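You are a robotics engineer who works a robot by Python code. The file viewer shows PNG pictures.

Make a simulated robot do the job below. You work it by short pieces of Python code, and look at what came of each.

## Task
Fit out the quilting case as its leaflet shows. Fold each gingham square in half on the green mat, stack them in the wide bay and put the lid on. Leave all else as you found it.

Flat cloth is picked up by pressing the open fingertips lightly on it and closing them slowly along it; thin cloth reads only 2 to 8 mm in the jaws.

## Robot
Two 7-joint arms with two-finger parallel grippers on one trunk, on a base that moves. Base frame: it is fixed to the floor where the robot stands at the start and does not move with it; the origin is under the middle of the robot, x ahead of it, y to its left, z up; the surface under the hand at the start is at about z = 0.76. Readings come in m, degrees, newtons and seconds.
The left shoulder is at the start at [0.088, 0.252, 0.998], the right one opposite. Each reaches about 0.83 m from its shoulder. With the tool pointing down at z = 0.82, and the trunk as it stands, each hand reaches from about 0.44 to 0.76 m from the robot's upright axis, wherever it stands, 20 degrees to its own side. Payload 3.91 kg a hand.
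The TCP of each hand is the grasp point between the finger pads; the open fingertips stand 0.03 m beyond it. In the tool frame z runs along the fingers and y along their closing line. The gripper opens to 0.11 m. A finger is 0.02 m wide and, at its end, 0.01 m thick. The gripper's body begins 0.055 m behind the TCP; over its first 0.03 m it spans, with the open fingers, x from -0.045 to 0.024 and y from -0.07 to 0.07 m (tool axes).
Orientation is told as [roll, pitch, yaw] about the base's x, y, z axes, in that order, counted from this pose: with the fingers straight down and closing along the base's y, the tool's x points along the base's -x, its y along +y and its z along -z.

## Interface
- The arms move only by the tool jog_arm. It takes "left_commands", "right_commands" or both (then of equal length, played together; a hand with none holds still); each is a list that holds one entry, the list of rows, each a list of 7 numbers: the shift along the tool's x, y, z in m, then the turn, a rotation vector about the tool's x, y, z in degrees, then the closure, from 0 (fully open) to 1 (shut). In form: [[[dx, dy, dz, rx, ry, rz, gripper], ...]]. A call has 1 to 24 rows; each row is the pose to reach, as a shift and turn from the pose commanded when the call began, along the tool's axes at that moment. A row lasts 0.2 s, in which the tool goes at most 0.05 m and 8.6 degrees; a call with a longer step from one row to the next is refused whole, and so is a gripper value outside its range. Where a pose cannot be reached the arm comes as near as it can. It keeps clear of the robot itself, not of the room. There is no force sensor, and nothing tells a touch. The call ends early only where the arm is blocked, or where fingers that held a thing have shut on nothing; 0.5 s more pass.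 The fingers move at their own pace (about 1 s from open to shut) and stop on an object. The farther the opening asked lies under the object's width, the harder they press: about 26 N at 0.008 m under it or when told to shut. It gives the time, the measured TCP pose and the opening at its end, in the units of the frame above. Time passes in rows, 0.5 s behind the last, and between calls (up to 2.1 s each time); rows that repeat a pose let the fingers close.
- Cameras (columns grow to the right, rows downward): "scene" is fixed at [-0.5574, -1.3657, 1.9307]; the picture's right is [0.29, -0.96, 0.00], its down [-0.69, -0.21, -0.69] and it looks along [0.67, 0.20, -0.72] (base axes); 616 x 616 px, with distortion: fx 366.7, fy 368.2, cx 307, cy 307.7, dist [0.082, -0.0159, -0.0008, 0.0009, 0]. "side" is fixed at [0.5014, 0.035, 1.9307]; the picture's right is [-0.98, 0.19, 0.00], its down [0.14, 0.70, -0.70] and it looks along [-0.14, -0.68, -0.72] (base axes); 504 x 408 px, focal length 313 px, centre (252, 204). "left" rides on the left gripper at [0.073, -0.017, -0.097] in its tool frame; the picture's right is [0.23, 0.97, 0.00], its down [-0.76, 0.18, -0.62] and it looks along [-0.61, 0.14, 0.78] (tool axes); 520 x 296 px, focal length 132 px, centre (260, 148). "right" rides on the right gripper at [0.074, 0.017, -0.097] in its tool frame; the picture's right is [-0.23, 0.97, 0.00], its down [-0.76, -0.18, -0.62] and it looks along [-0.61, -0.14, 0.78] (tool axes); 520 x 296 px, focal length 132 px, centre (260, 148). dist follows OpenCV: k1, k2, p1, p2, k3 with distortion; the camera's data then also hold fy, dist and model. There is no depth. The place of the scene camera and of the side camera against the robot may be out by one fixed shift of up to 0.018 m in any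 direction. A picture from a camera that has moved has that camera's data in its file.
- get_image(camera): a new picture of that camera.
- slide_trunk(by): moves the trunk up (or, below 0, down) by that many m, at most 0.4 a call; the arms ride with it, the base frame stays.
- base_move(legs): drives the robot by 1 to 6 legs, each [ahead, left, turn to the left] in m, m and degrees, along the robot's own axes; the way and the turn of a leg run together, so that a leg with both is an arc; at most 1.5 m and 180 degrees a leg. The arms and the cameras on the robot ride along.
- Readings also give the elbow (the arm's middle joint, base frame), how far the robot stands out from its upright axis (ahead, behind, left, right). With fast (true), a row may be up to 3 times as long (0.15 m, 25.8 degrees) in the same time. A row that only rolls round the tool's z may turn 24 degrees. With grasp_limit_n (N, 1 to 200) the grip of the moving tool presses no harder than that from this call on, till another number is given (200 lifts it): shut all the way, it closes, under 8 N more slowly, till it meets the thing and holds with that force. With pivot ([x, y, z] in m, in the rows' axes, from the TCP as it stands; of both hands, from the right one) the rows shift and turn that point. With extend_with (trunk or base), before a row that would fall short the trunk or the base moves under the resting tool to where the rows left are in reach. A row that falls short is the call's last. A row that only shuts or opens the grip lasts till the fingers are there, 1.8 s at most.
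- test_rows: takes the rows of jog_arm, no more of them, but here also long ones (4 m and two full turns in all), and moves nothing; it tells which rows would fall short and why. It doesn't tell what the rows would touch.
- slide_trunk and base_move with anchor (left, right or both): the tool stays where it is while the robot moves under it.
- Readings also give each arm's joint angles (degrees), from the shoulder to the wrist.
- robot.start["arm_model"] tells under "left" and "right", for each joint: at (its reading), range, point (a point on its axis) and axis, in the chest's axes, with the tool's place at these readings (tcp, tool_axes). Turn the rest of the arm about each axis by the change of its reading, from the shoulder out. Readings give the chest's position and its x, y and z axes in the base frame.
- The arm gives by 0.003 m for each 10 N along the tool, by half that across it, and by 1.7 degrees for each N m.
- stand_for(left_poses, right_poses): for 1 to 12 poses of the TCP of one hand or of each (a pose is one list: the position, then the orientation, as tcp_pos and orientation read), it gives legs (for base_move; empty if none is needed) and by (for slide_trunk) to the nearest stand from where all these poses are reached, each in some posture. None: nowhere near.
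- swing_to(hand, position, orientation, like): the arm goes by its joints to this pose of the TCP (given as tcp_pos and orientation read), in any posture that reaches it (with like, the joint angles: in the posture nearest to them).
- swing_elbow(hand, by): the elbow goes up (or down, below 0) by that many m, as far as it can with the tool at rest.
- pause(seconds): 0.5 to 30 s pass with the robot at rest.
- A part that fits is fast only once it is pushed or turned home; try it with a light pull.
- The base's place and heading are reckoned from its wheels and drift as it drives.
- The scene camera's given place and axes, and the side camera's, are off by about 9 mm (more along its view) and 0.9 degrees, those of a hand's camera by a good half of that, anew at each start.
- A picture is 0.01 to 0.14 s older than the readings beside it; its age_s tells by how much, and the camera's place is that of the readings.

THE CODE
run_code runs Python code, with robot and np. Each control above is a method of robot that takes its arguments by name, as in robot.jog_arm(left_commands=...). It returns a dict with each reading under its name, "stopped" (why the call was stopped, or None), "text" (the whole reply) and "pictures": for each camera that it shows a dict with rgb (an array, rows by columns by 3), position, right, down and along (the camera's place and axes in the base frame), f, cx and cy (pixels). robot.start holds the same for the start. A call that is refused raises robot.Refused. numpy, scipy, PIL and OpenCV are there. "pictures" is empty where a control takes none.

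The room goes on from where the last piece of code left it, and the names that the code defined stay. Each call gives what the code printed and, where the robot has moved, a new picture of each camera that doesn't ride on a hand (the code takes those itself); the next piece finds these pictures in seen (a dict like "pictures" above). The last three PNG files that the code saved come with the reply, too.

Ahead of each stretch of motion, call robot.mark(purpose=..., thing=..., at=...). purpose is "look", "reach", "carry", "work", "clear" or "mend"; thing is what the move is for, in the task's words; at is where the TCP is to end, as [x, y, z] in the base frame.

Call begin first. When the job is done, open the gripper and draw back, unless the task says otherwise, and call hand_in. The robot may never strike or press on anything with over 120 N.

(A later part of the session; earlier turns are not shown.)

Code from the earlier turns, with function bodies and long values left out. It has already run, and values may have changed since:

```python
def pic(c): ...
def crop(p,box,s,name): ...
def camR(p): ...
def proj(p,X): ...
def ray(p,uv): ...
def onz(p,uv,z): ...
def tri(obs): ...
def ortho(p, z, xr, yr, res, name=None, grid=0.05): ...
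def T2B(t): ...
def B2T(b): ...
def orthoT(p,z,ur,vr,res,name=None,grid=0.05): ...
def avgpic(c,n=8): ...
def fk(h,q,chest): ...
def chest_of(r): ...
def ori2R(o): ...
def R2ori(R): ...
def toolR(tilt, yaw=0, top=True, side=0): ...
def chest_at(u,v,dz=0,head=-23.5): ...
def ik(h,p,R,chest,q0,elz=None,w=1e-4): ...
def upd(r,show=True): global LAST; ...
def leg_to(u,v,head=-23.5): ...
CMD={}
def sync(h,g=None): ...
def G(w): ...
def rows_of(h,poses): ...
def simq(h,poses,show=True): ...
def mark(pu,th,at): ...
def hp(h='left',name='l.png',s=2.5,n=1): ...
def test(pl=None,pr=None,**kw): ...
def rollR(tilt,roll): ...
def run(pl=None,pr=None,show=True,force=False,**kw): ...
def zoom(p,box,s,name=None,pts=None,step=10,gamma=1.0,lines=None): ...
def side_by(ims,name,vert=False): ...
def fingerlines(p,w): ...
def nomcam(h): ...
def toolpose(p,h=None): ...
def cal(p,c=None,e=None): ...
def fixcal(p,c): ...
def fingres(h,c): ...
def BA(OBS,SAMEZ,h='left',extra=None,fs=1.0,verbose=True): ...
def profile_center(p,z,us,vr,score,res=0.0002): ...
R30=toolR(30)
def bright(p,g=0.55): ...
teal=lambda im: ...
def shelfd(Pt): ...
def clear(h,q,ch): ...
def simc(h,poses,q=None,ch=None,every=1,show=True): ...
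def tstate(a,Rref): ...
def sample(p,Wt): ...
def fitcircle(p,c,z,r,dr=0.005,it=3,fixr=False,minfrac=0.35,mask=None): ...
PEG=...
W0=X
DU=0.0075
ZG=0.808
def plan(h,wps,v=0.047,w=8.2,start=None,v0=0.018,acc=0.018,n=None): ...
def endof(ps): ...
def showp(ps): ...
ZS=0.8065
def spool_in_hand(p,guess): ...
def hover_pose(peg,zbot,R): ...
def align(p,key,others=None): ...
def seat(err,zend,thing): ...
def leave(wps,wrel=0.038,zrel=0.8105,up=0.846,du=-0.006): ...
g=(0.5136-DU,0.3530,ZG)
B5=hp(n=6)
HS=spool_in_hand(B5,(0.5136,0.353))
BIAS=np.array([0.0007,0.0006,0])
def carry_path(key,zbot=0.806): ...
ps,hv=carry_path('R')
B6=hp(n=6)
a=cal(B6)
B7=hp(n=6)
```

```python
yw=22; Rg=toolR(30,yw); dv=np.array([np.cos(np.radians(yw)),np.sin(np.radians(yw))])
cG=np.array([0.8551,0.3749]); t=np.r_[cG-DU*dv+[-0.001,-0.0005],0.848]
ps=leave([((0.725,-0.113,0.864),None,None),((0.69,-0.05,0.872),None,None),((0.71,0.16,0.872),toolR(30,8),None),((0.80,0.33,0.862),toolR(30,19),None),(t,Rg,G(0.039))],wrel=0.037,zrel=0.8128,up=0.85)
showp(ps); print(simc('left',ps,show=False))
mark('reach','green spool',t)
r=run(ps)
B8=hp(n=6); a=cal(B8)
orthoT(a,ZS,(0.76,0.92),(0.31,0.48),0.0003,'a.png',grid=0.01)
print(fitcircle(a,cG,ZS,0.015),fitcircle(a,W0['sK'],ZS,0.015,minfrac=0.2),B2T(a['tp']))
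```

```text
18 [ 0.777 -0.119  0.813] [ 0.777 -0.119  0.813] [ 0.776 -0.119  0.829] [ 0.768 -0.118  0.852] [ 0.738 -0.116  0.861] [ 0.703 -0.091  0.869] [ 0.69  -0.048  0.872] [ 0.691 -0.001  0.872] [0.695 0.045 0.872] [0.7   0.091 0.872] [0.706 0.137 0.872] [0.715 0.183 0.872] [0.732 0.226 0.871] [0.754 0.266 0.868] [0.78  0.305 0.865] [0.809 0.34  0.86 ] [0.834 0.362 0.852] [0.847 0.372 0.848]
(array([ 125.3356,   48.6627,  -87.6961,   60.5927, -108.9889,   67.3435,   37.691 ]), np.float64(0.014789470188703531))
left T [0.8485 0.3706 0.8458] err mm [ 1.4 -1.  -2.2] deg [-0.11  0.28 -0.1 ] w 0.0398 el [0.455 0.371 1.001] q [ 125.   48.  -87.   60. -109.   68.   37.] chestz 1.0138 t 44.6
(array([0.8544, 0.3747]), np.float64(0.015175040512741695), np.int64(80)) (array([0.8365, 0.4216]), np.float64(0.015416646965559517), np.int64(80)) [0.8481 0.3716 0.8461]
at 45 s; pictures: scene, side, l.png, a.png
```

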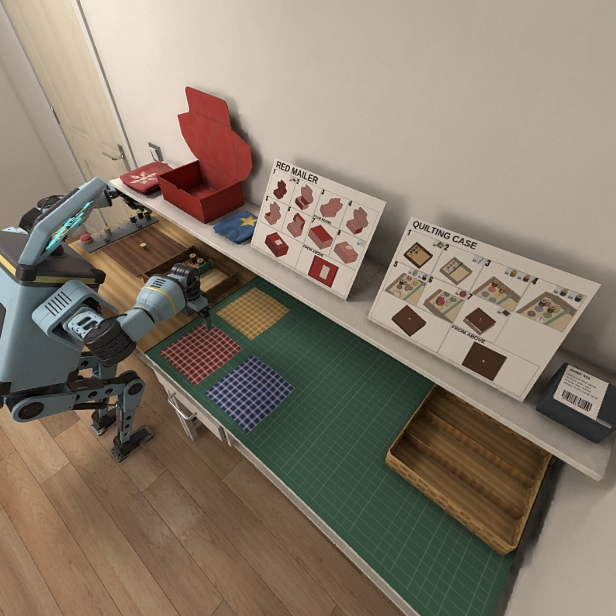

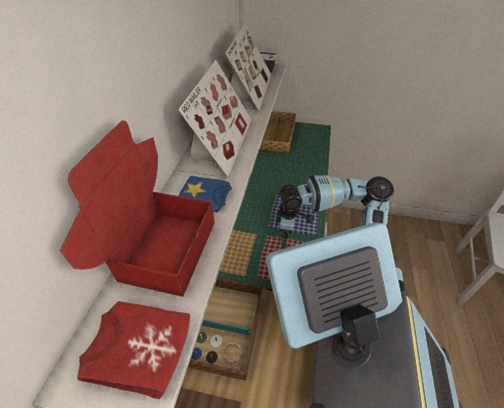

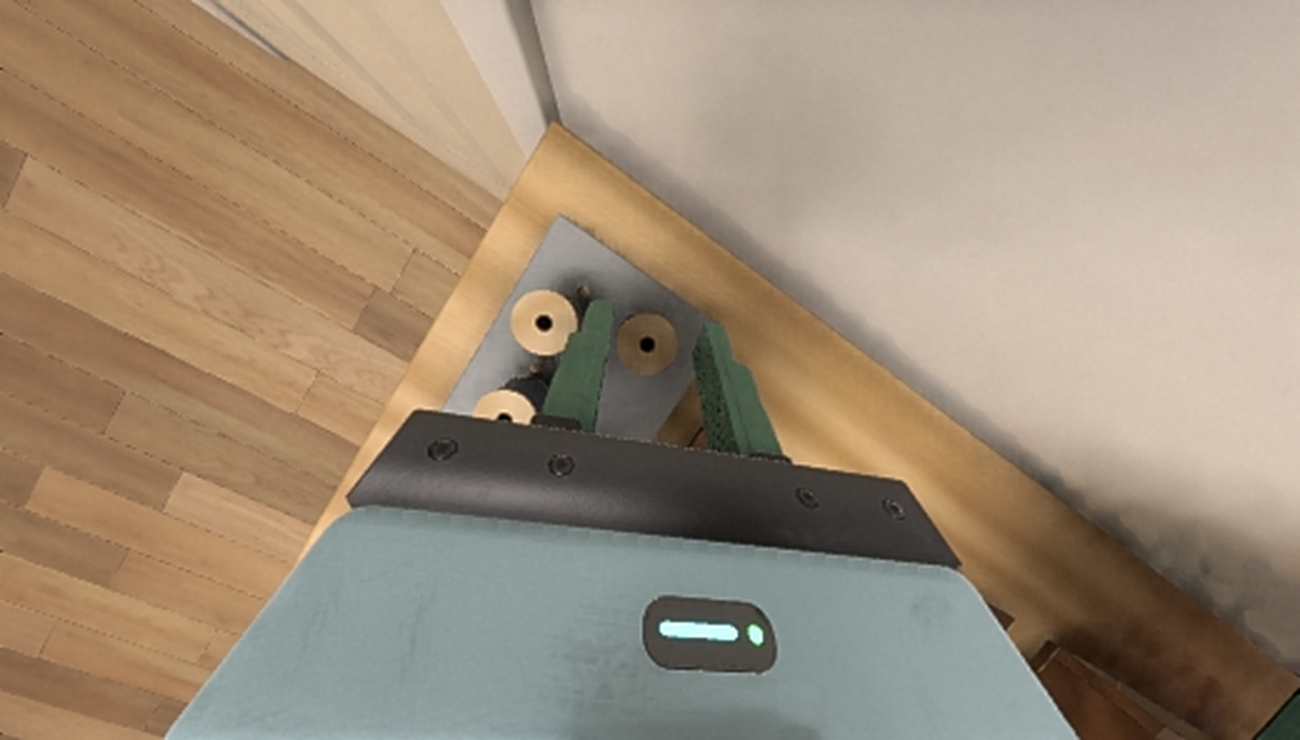

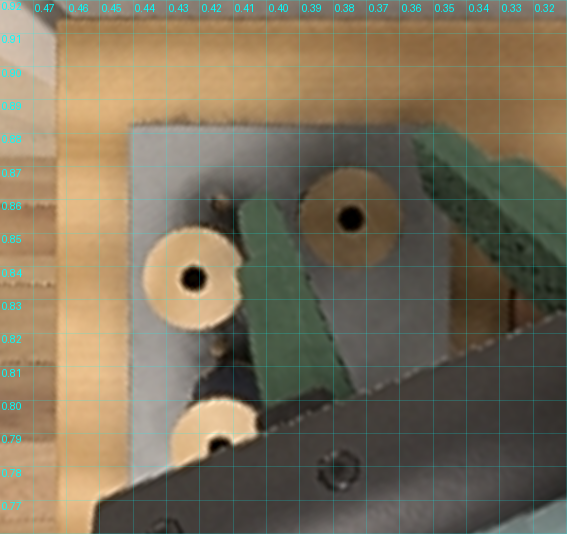

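```python
c0=B2T(CMD['left']['p']); g=(c0[0]-0.0004,c0[1]-0.0009,ZG+0.001)
ps=plan('left',[((g[0],g[1],0.838),None,None),(g,None,None)],v=0.016,v0=0.006); ps+=[(ps[-1][0],Rg,G(0.02))]
mark('reach','green spool',g)
r=run(ps)
B9=hp(n=6); HS=spool_in_hand(B9,(0.8544,0.3747)); print(HS['top'])
BIAS=np.array([0.0003,0.0002,0])
ps,hv=carry_path('G')
c0=B2T(CMD['left']['p'])
ps=plan('left',[((c0[0]-0.001,c0[1]-0.001,0.852),Rg,None,0.025),((0.80,0.31,0.872),toolR(30,17),None),((0.70,0.12,0.877),toolR(30,5),None),((0.672,-0.08,0.877),R30,None),((0.69,-0.16,0.862),R30,None,0.03),(hv,R30,None)],v0=0.008)
showp(ps); print(simc('left',ps,show=False))
```

```text
left T [0.8484 0.3696 0.807 ] err mm [ 1.7 -1.1 -2. ] deg [-0.07  0.19 -0.1 ] w 0.0293 el [0.455 0.37  0.989] q [ 122.   48.  -90.   60. -109.   63.   39.] chestz 1.0144 t 46.1
spool (array([0.8552, 0.3724]), np.float64(0.015344530724196708), np.int64(82)) hole (array([0.855 , 0.3721]), np.float64(0.003638895262568683), np.int64(90)) tool [0.848  0.3705 0.8071]
[0.0061 0.001  0.0041]
17 [0.847 0.371 0.825] [0.846 0.369 0.853] [0.827 0.346 0.866] [0.8   0.311 0.872] [0.776 0.273 0.874] [0.751 0.235 0.875] [0.729 0.195 0.876] [0.71  0.154 0.877] [0.698 0.111 0.877] [0.689 0.066 0.877] [0.681 0.022 0.877] [ 0.675 -0.023  0.877] [ 0.672 -0.069  0.877] [ 0.675 -0.113  0.874] [ 0.686 -0.152  0.865] [ 0.705 -0.17   0.853] [ 0.718 -0.175  0.846]
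(array([ 127.7958,    1.9608,  -91.5341,   81.9133, -117.31  ,   84.2114,   82.1939]), np.float64(0.006003863424847655))
at 46 s; pictures: scene, side, l.png
```

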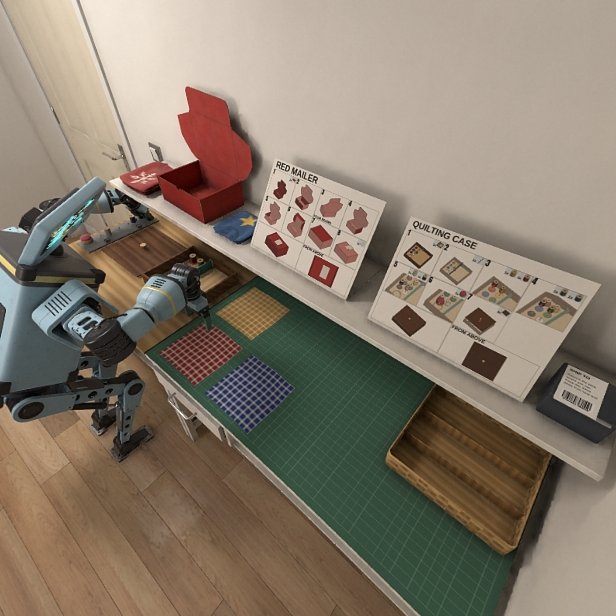

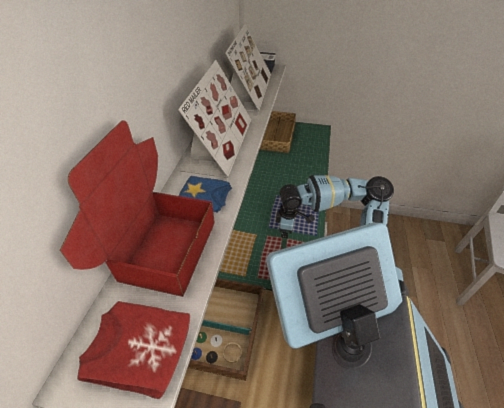

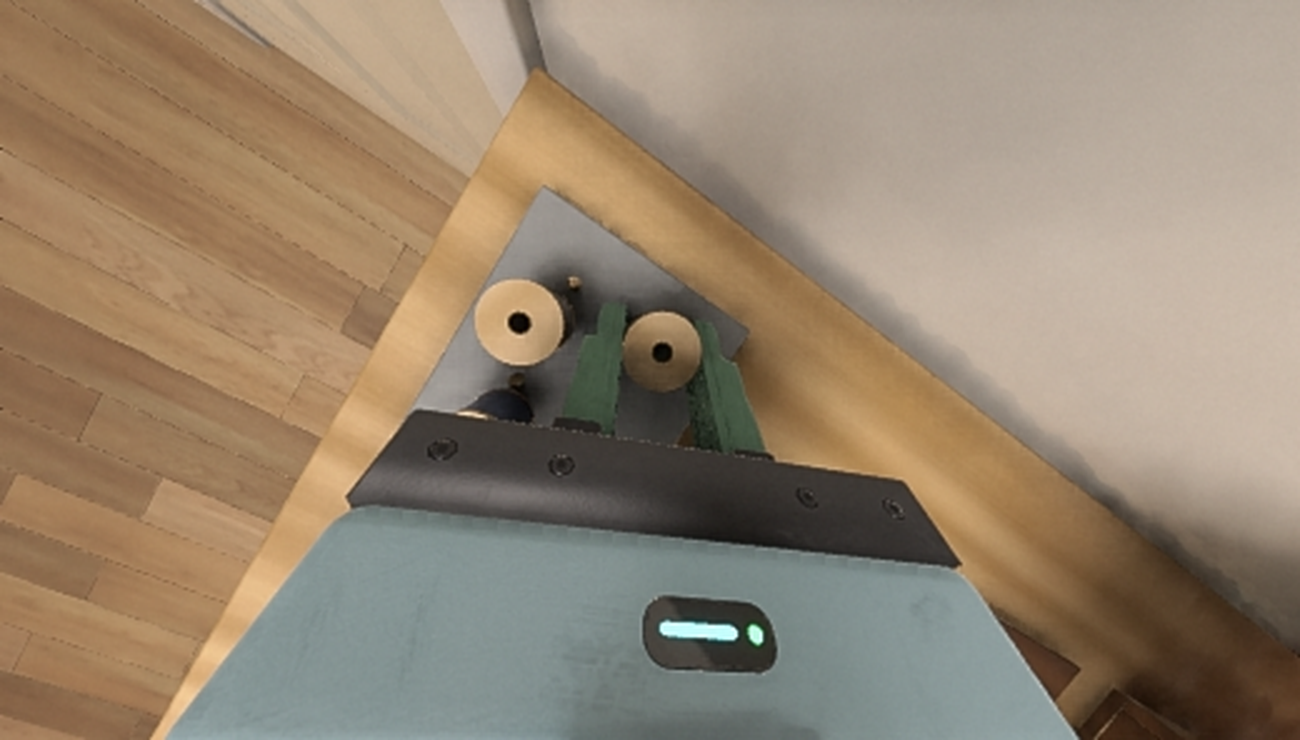

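```python
ps=plan('left',[((c0[0]-0.001,c0[1]-0.001,0.852),Rg,None,0.025),((0.77,0.325,0.870),toolR(30,15),None),((0.675,0.17,0.876),toolR(30,4),None),((0.665,-0.08,0.877),R30,None),((0.69,-0.16,0.862),R30,None,0.03),(hv,R30,None)],v0=0.008)
m=simc('left',ps,show=False)[1]; print(len(ps),m); assert m>0.015
mark('carry','green spool',hv)
r=run(ps)
B10=hp(n=6); err,bot=align(B10,'G',['B','K','W'])
a=cal(B10); print('tops',fitcircle(a,PEG['Y'],0.8105,0.015,minfrac=0.2),fitcircle(a,PEG['R'],0.8105,0.015,minfrac=0.2))
```

```text
18 0.031885618009468784
left T [ 0.7178 -0.1754  0.8448] err mm [-0.7 -0.7 -0.8] deg [-0.09  0.   -0.15] w 0.029 el [0.543 0.123 1.015] q [ 128.    2.  -92.   82. -117.   84.   82.] chestz 1.0125 t 50.1
 disc B [-0.2 -0.2] 0.0207 90
 disc K [0.4 0.1] 0.02 63
 disc W [-0.5  0.5] 0.0215 51
 spool top moved in hand [ 0.3 -0. ] r 0.0153
 bottom [ 0.7253 -0.1755  0.8054] to go mm [ 0.3 -0.3] axis [-0.0032  0.0014  1.    ]
tops (array([ 0.7823, -0.1766]), np.float64(0.015265594699311298), np.int64(88)) (array([ 0.7824, -0.1188]), np.float64(0.015535556473524583), np.int64(90))
at 50 s; pictures: scene, side, l.png
```

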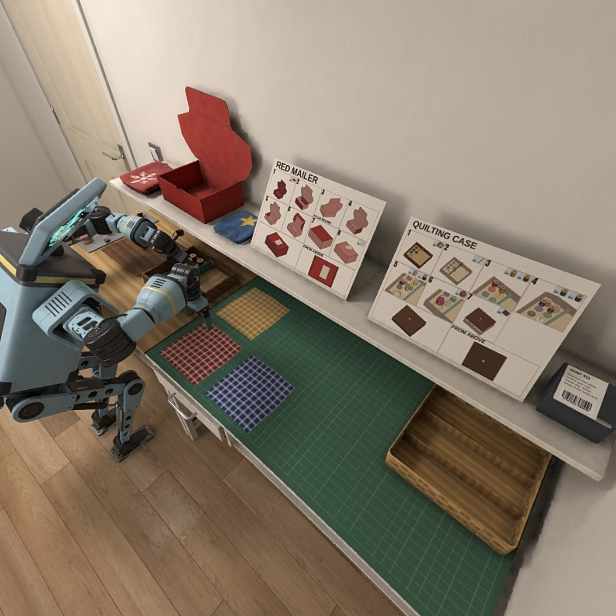

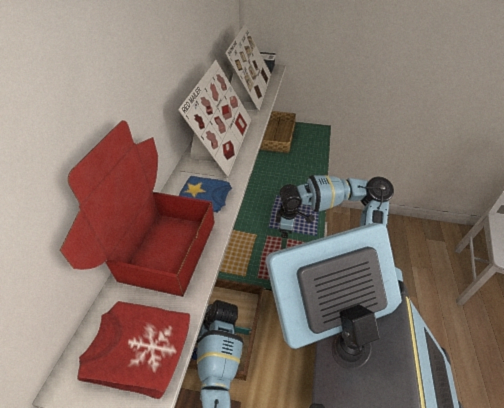

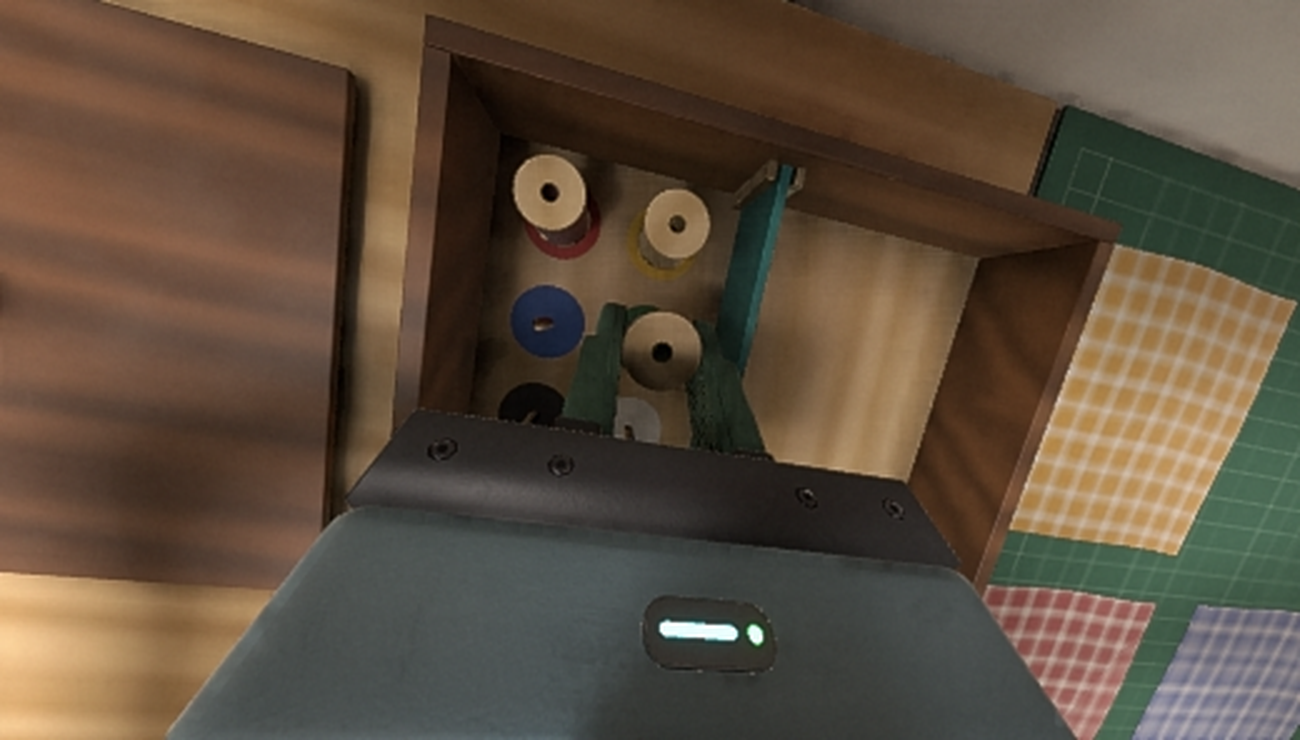

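```python
r=seat([0.0002,-0.0002],0.8085,'green spool')
B11=hp(n=6); err,bot=align(B11,'G',['B','K','W'])
```

```text
left T [ 0.718  -0.1758  0.8084] err mm [-0.6 -0.8 -0.1] deg [-0.09 -0.1  -0.15] w 0.029 el [0.543 0.121 0.995] q [ 125.    2.  -94.   82. -120.   82.   84.] chestz 1.0125 t 51.4
 disc B [-0.3 -0.2] 0.0207 90
 disc K [-2.2 -0.5] 0.022 51
 disc W [-1.4  0.2] 0.0219 46
 spool top moved in hand [0.1 0. ] r 0.0154
 bottom [ 0.7252 -0.1757  0.7694] to go mm [-0.8 -0.4] axis [-0.0048  0.0011  1.    ]
at 51 s; pictures: scene, side, l.png
```

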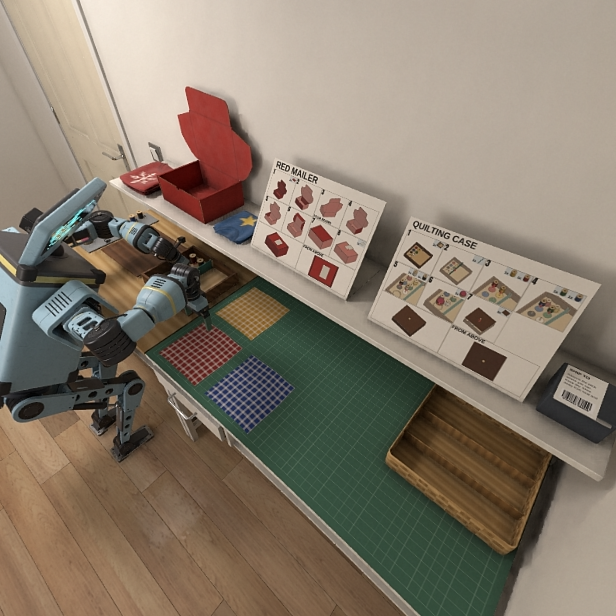

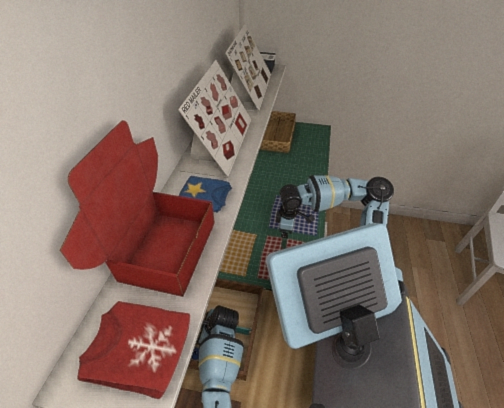

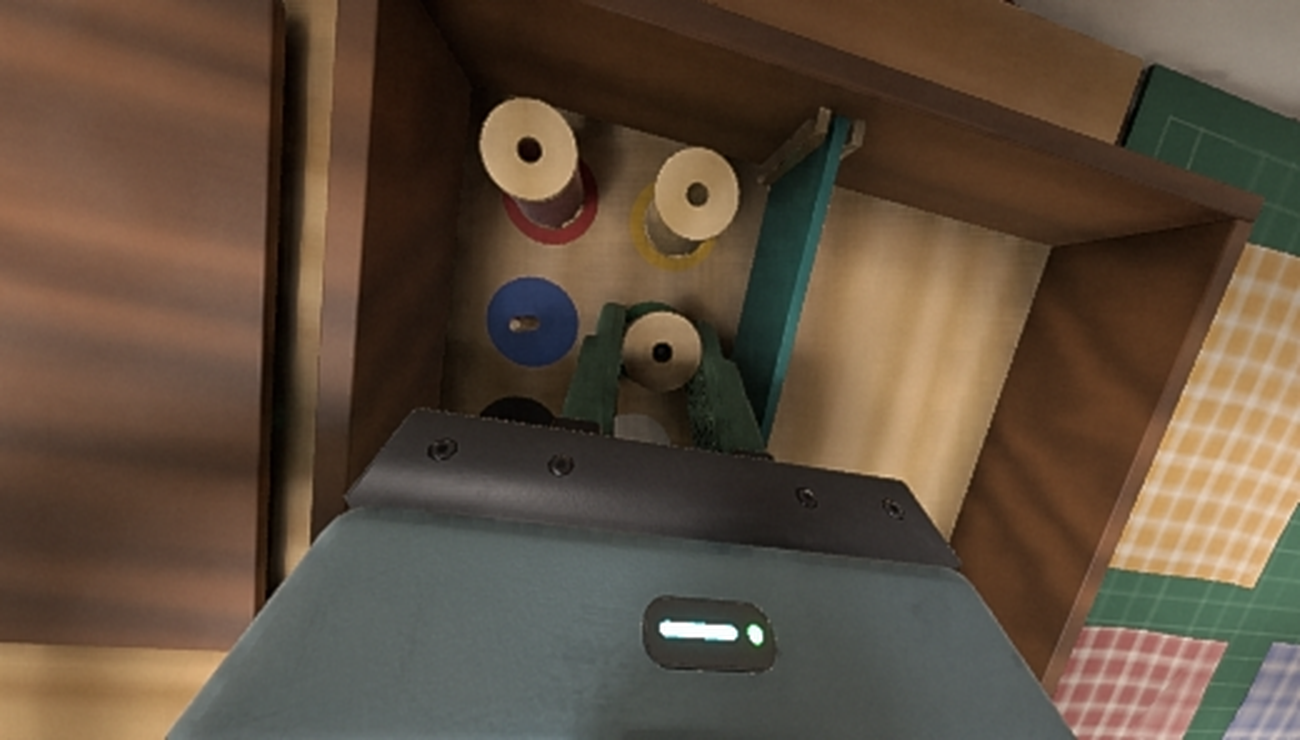

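```python
g=(0.7858-DU-0.001,0.4138,ZG+0.001)
ps=leave([((0.685,-0.13,0.866),None,None),((0.668,0.0,0.872),None,None),((0.685,0.20,0.872),None,G(0.044)),((g[0]-0.02,g[1]-0.035,0.862),None,G(0.046)),((g[0],g[1],0.843),None,None,0.018),(g,None,None)],zrel=0.8072,up=0.848)
ps+=[(ps[-1][0],R30,G(0.02))]
m=simc('left',ps,show=False)[1]; showp(ps); print(m); assert m>0.015
mark('reach','blue spool',g)
r=run(ps)
B12=hp(n=6); HS=spool_in_hand(B12,(0.7858,0.4138)); print(HS['top'])
```

```text
21 [ 0.719 -0.175  0.807] [ 0.719 -0.175  0.807] [ 0.718 -0.175  0.824] [ 0.712 -0.175  0.849] [ 0.695 -0.153  0.862] [ 0.681 -0.111  0.868] [ 0.673 -0.065  0.871] [ 0.668 -0.018  0.872] [0.668 0.029 0.872] [0.671 0.076 0.872] [0.675 0.122 0.872] [0.681 0.169 0.872] [0.688 0.215 0.872] [0.701 0.26  0.871] [0.72  0.304 0.869] [0.74  0.345 0.866] [0.761 0.386 0.861] [0.776 0.412 0.848] [0.777 0.414 0.826] [0.777 0.414 0.809] [0.777 0.414 0.809]
0.03213867537199963
left T [0.7785 0.4127 0.8067] err mm [ 1.2 -1.1 -2.3] deg [-0.17 -0.1  -0.3 ] w 0.0293 el [0.376 0.434 0.989] q [122.  66. -89.  74. -96.  57.  11.] chestz 1.0121 t 56.5
spool (array([0.7857, 0.4129]), np.float64(0.015279688154764416), np.int64(81)) hole (array([0.7855, 0.4128]), np.float64(0.0035422364931302786), np.int64(90)) tool [0.7785 0.4137 0.8069]
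[0.006  0.0008 0.0039]
at 57 s; pictures: scene, side, l.png
```

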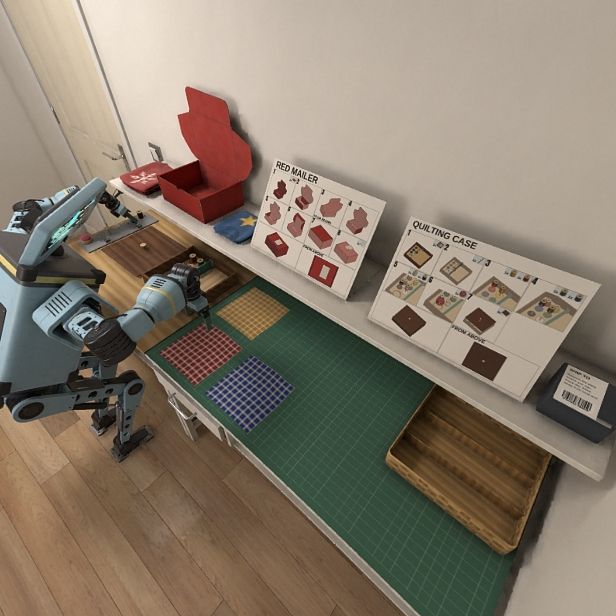

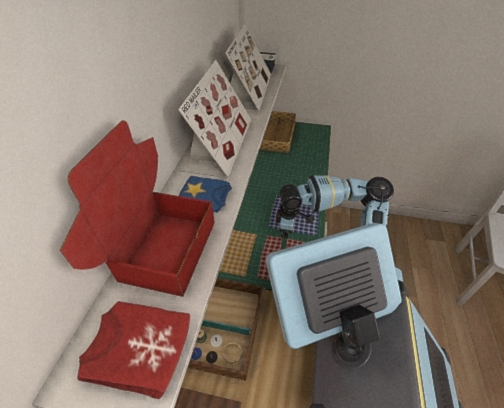

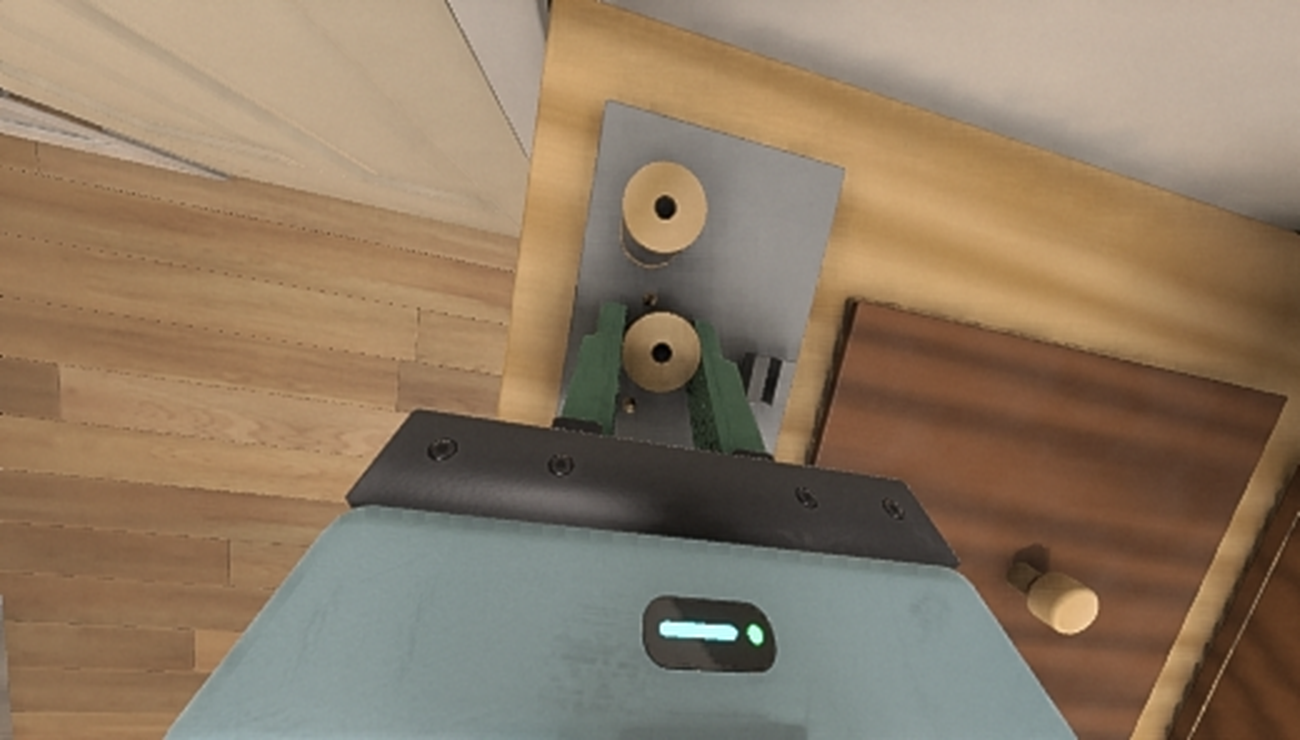

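```python
cK=fitcircle(cal(B12),(0.837,0.4217),ZS,0.015)[0]; print(cK)
def carry_seat(key,thing,others,zend):
    global HS
    c0=B2T(CMD['left']['p']); hv=hover_pose(PEG[key],0.806,R30)+BIAS; um=min(0.668,hv[0]-0.012)
    wps=[((c0[0]-0.001,c0[1]-0.002,0.848),R30,None,0.026),((c0[0]+(um-c0[0])*0.45,c0[1]-0.08,0.872),R30,None),((um+(0.01 if c0[0]>um else -0.012),0.16,0.877),R30,None)]
    if hv[1]>-0.15: wps+=[((um,-0.06,0.877),R30,None),((um+(hv[0]-um)*0.5,hv[1]+0.003,0.866),R30,None,0.025)]
    else: wps+=[((um,-0.09,0.877),R30,None),((um+(hv[0]-um)*0.5,hv[1]+0.012,0.862),R30,None,0.028)]
    ps=plan('left',wps+[(hv,R30,None)],v0=0.01)
    m=simc('left',ps,show=False)[1]; showp(ps); print(m); assert m>0.012
    mark('carry',thing,hv); run(ps)
    p=hp(n=6,name='a.png'); err,bot=align(p,key,others)
    if np.linalg.norm(err)<0.002:
        seat(err*0.8,zend,thing); p=hp(n=6); align(p,key,[key])
carry_seat('B','blue spool',['K'],0.8075)
```

```text
[0.8368 0.4216]
16 [0.777 0.413 0.828] [0.773 0.407 0.854] [0.752 0.376 0.866] [0.729 0.336 0.872] [0.712 0.293 0.874] [0.697 0.25  0.876] [0.685 0.205 0.877] [0.678 0.159 0.877] [0.674 0.113 0.877] [0.672 0.067 0.877] [0.67  0.02  0.877] [ 0.668 -0.026  0.877] [ 0.669 -0.072  0.876] [ 0.685 -0.108  0.87 ] [ 0.706 -0.117  0.856] [ 0.719 -0.118  0.845]
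0.031428257048331076
left T [ 0.7183 -0.1189  0.8444] err mm [-0.4 -0.8 -1. ] deg [-0.09  0.   -0.25] w 0.0293 el [0.541 0.18  1.017] q [ 128.   12.  -92.   91. -117.   84.   82.] chestz 1.0139 t 60.1
 disc K [ 0.6 -0.3] 0.0199 56
 spool top moved in hand [ 0.3 -0. ] r 0.0152
 bottom [ 0.7248 -0.1183  0.8052] to go mm [ 1.3 -0.9] axis [ 0.0015 -0.002   1.    ]
left T [ 0.719  -0.1194  0.8094] err mm [-0.6 -0.6  1.9] deg [-0.17 -0.3  -0.2 ] w 0.0293 el [0.541 0.178 0.997] q [ 125.   11.  -94.   91. -121.   81.   84.] chestz 1.0143 t 61.4
 spool top moved in hand [0.2 0. ] r 0.0153
 bottom [ 0.726  -0.1191  0.7704] to go mm [-0.5  0.2] axis [-0.0049 -0.0007  1.    ]
at 61 s; pictures: scene, side, a.png, l.png
```

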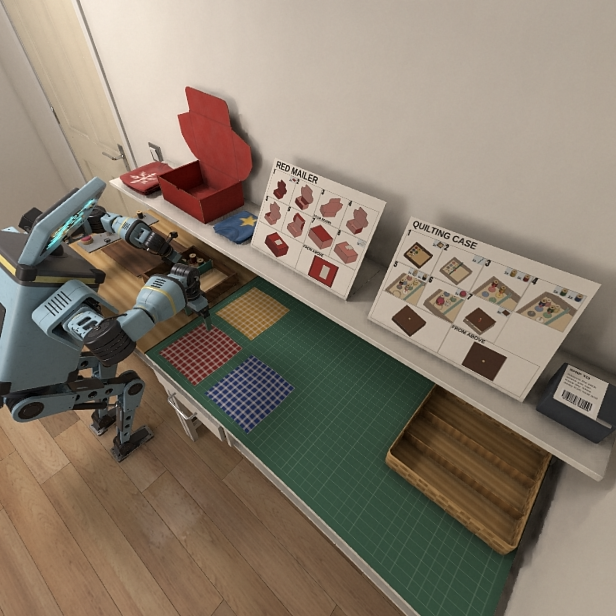

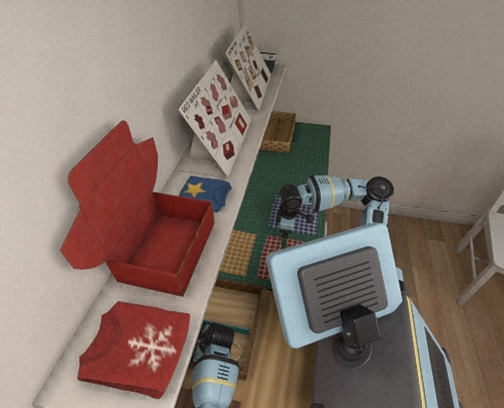

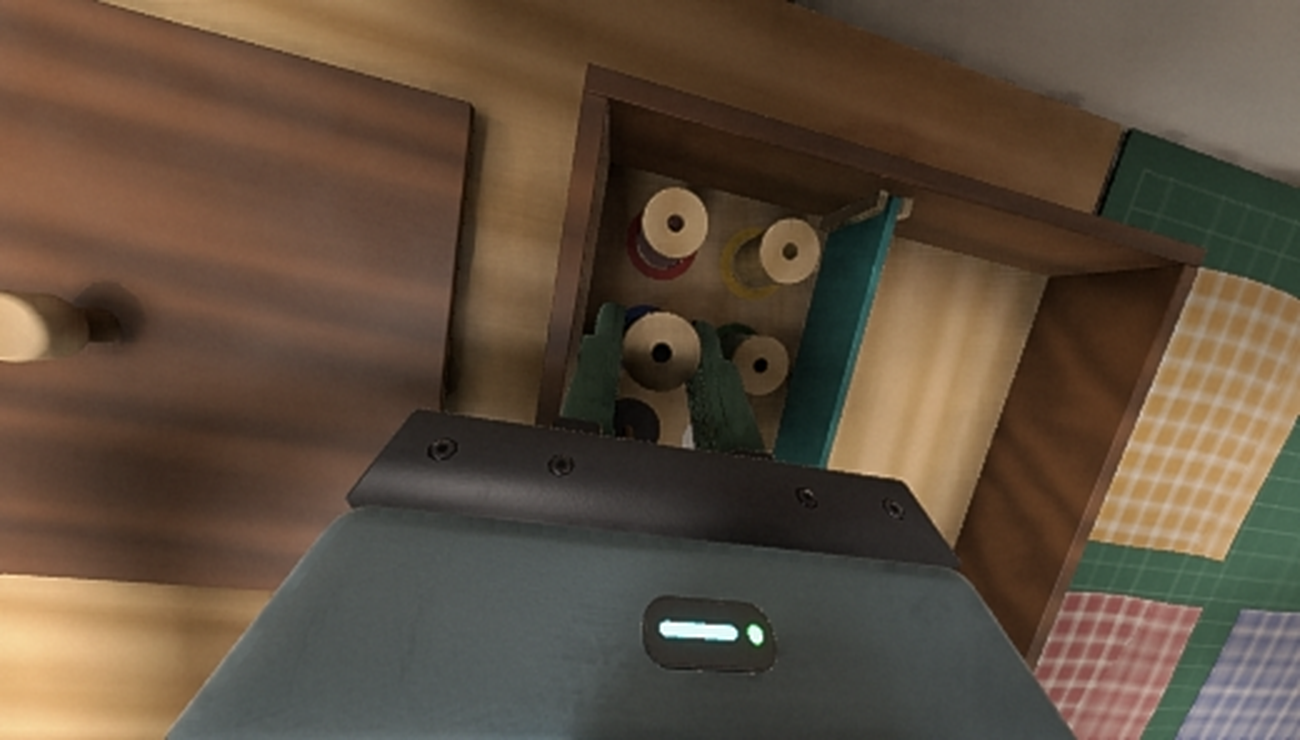

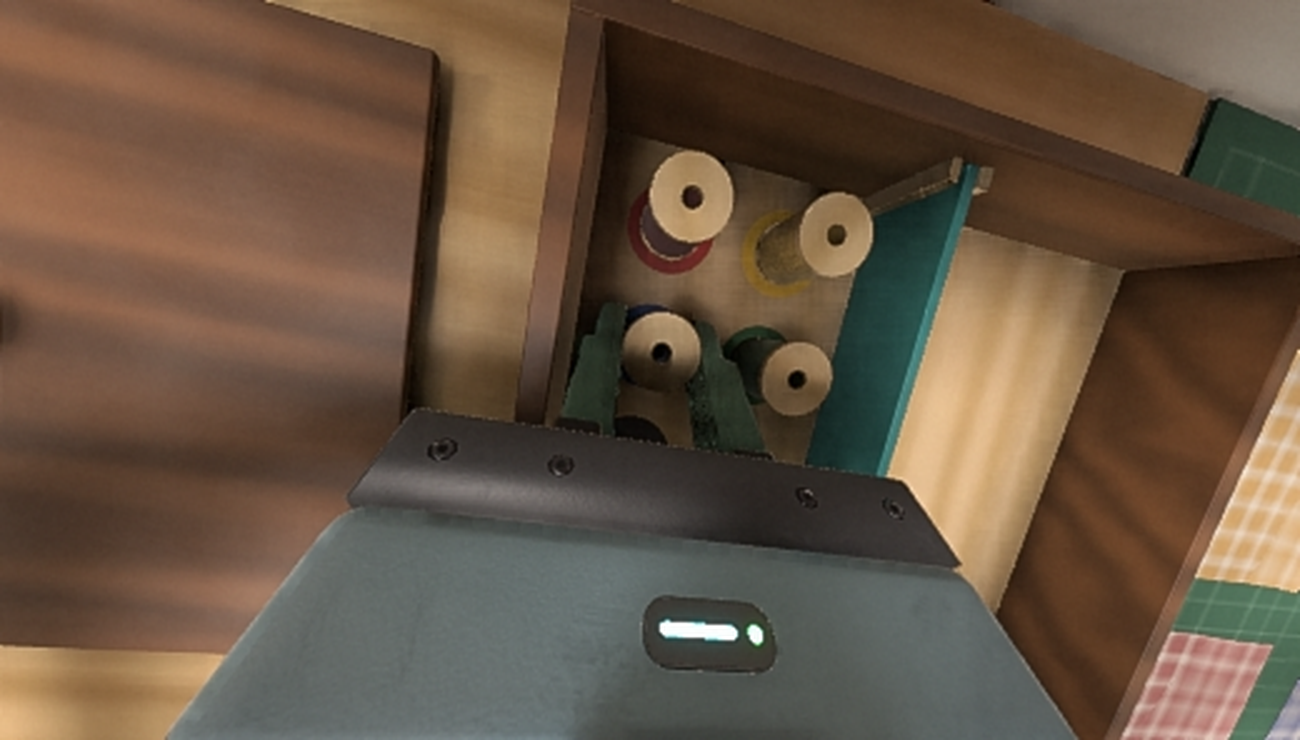

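```python
g=(0.6358-DU-0.001,0.4011,ZG+0.001)
ps=leave([((0.69,-0.09,0.868),None,None),((0.66,0.05,0.872),None,None),((0.64,0.22,0.872),None,G(0.044)),((g[0],g[1]-0.04,0.862),None,G(0.046)),((g[0],g[1],0.843),None,None,0.018),(g,None,None)],wrel=0.037,zrel=0.809,up=0.852)
ps+=[(ps[-1][0],R30,G(0.02))]
m=simc('left',ps,show=False)[1]; showp(ps); print(m); assert m>0.015
mark('reach','white spool',g)
r=run(ps)
B13=hp(n=6); HS=spool_in_hand(B13,(0.6358,0.4011)); print(HS['top'])
```

```text
20 [ 0.72  -0.119  0.809] [ 0.72  -0.119  0.809] [ 0.719 -0.119  0.825] [ 0.714 -0.119  0.85 ] [ 0.699 -0.105  0.864] [ 0.682 -0.068  0.869] [ 0.672 -0.024  0.871] [0.664 0.02  0.872] [0.658 0.064 0.872] [0.652 0.109 0.872] [0.647 0.154 0.872] [0.642 0.198 0.872] [0.638 0.243 0.872] [0.632 0.287 0.87 ] [0.628 0.332 0.866] [0.627 0.374 0.859] [0.627 0.4   0.847] [0.627 0.401 0.825] [0.627 0.401 0.809] [0.627 0.401 0.809]
0.02913340009765783
left T [0.6289 0.4009 0.8076] err mm [ 1.6 -0.2 -1.4] deg [-0.26  0.3  -0.35] w 0.0286 el [0.237 0.477 1.   ] q [ 118.   91.  -87.  110. -103.   57.   23.] chestz 1.0135 t 66.3
spool (array([0.6358, 0.4016]), np.float64(0.014985967165168229), np.int64(74)) hole (array([0.6355, 0.4015]), np.float64(0.0036122298166570634), np.int64(90)) tool [0.6284 0.4021 0.8078]
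[0.0057 0.0005 0.0047]
at 66 s; pictures: scene, side, l.png
```

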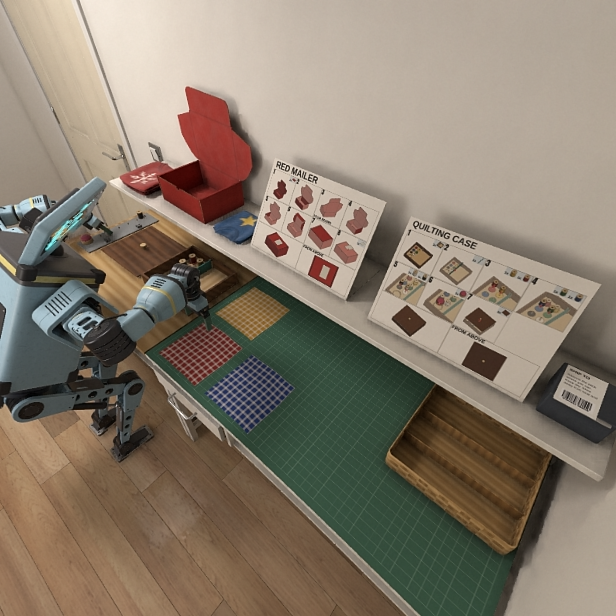

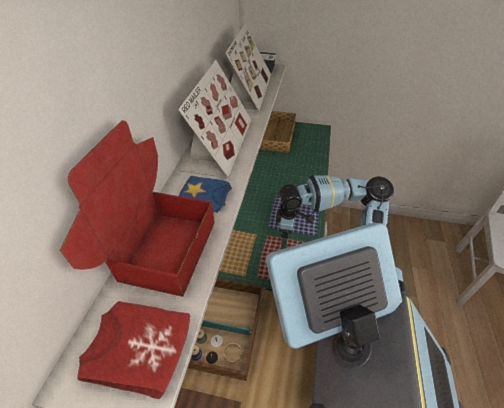

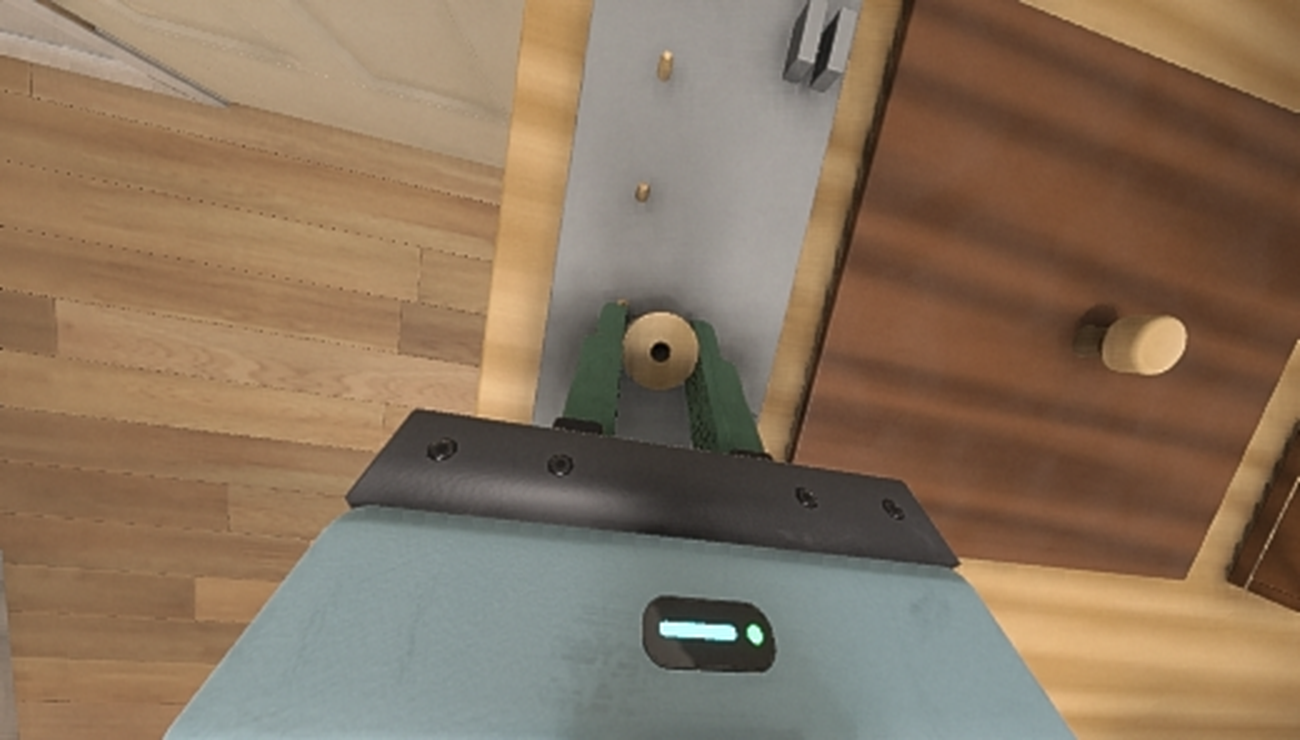

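```python
carry_seat('W','white spool',['K'],0.8100)
```

```text
16 [0.627 0.401 0.827] [0.627 0.395 0.854] [0.633 0.36  0.867] [0.637 0.315 0.872] [0.637 0.27  0.875] [0.637 0.224 0.876] [0.637 0.179 0.877] [0.638 0.133 0.877] [0.639 0.088 0.877] [0.641 0.042 0.877] [ 0.644 -0.003  0.877] [ 0.647 -0.048  0.877] [ 0.65  -0.094  0.877] [ 0.652 -0.138  0.871] [ 0.657 -0.168  0.859] [ 0.662 -0.176  0.846]
0.05280402889945164
left T [ 0.6606 -0.176   0.8465] err mm [-0.9 -0.1  0.3] deg [-0.17 -0.1  -0.3 ] w 0.0286 el [0.543 0.132 1.   ] q [ 125.    4.  -88.   94. -121.   92.   90.] chestz 1.0143 t 70.0
 disc K [-1.9  0.5] 0.0204 90
 spool top moved in hand [ 0.3 -0.2] r 0.0149
 bottom [ 0.668  -0.1755  0.8064] to go mm [-1.1 -0.4] axis [-0.0073 -0.0007  1.    ]
left T [ 0.66   -0.1767  0.8116] err mm [-0.6 -0.5  1.6] deg [-0.17 -0.2  -0.3 ] w 0.0284 el [0.542 0.132 0.98 ] q [ 122.    4.  -91.   94. -124.   90.   91.] chestz 1.0144 t 71.3
 spool top moved in hand [ 0.2 -0.3] r 0.0149
 bottom [ 0.6673 -0.1757  0.7716] to go mm [ 1.4 -0.6] axis [-0.0095 -0.0007  1.    ]
at 71 s; pictures: scene, side, a.png, l.png
```

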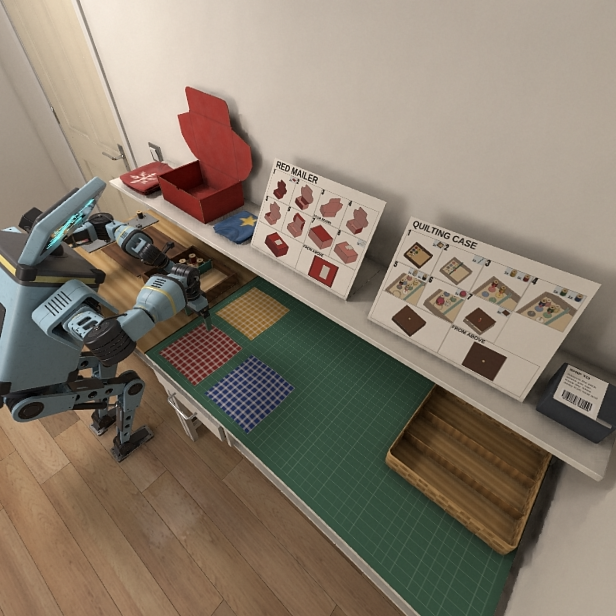

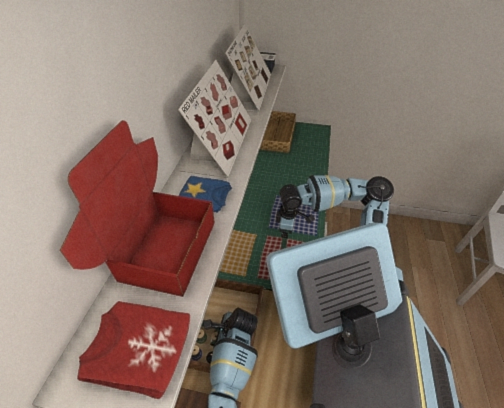

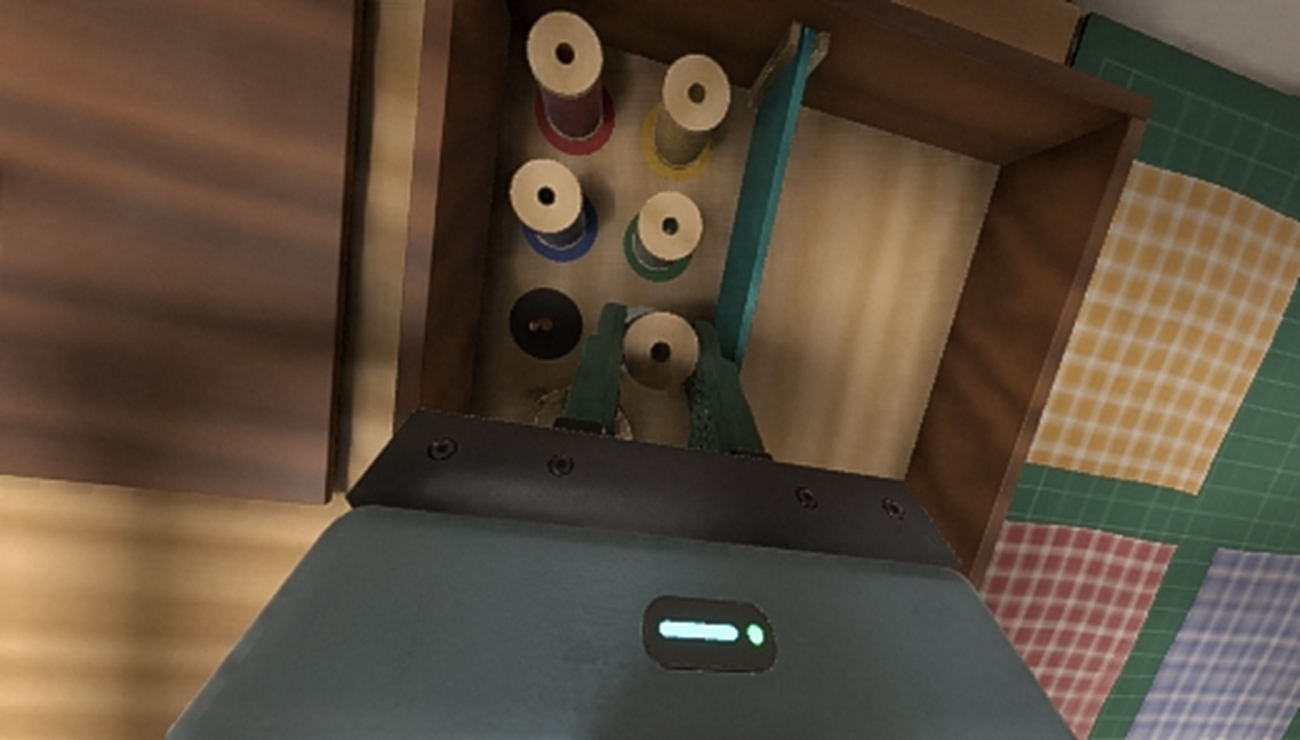

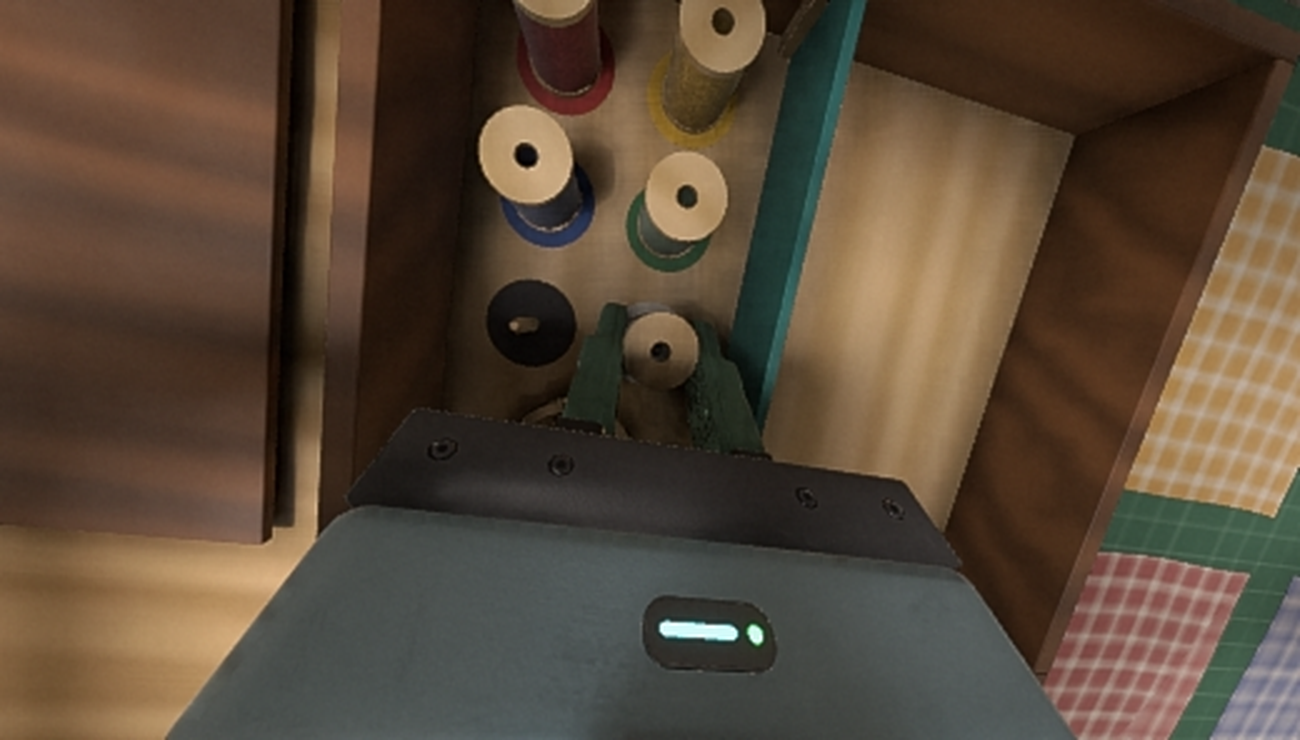

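```python
yw=10; Rg=toolR(30,yw); dv=np.array([np.cos(np.radians(yw)),np.sin(np.radians(yw))])
g=np.r_[cK-(DU+0.001)*dv,ZG+0.0015]
ps=leave([((0.652,-0.12,0.868),None,None),((0.66,0.05,0.872),None,None),((0.70,0.24,0.872),toolR(30,4),G(0.044)),((g[0]-0.03,g[1]-0.03,0.862),toolR(30,9),G(0.046)),((g[0],g[1],0.843),Rg,None,0.018),(g,None,None)],wrel=0.038,zrel=0.8112,up=0.85)
ps+=[(ps[-1][0],Rg,G(0.02))]
m=simc('left',ps,show=False)[1]; showp(ps); print(m); assert m>0.015
mark('reach','black spool',g)
r=run(ps)
B14=hp(n=6); HS=spool_in_hand(B14,cK); print(HS['top'])
```

```text
22 [ 0.661 -0.176  0.811] [ 0.661 -0.176  0.811] [ 0.658 -0.176  0.827] [ 0.654 -0.176  0.852] [ 0.653 -0.15   0.864] [ 0.652 -0.106  0.869] [ 0.653 -0.061  0.87 ] [ 0.656 -0.015  0.871] [0.659 0.03  0.872] [0.663 0.076 0.872] [0.669 0.121 0.872] [0.679 0.165 0.872] [0.69  0.209 0.872] [0.705 0.253 0.872] [0.725 0.293 0.871] [0.751 0.331 0.869] [0.779 0.367 0.865] [0.807 0.4   0.859] [0.827 0.419 0.847] [0.828 0.42  0.826] [0.828 0.42  0.81 ] [0.828 0.42  0.81 ]
0.031986159563417584
left T [0.83   0.4188 0.807 ] err mm [ 1.6 -1.3 -2.5] deg [-0.03  0.2  -0.3 ] w 0.0293 el [0.428 0.395 0.977] q [ 118.   54.  -82.   58. -103.   61.   16.] chestz 1.0133 t 76.6
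spool (array([0.8368, 0.4204]), np.float64(0.01531863955118309), np.int64(80)) hole (array([0.8366, 0.4202]), np.float64(0.003565556448489288), np.int64(90)) tool [0.8296 0.42   0.8073]
[0.0057 0.001  0.0042]
at 77 s; pictures: scene, side, l.png
```

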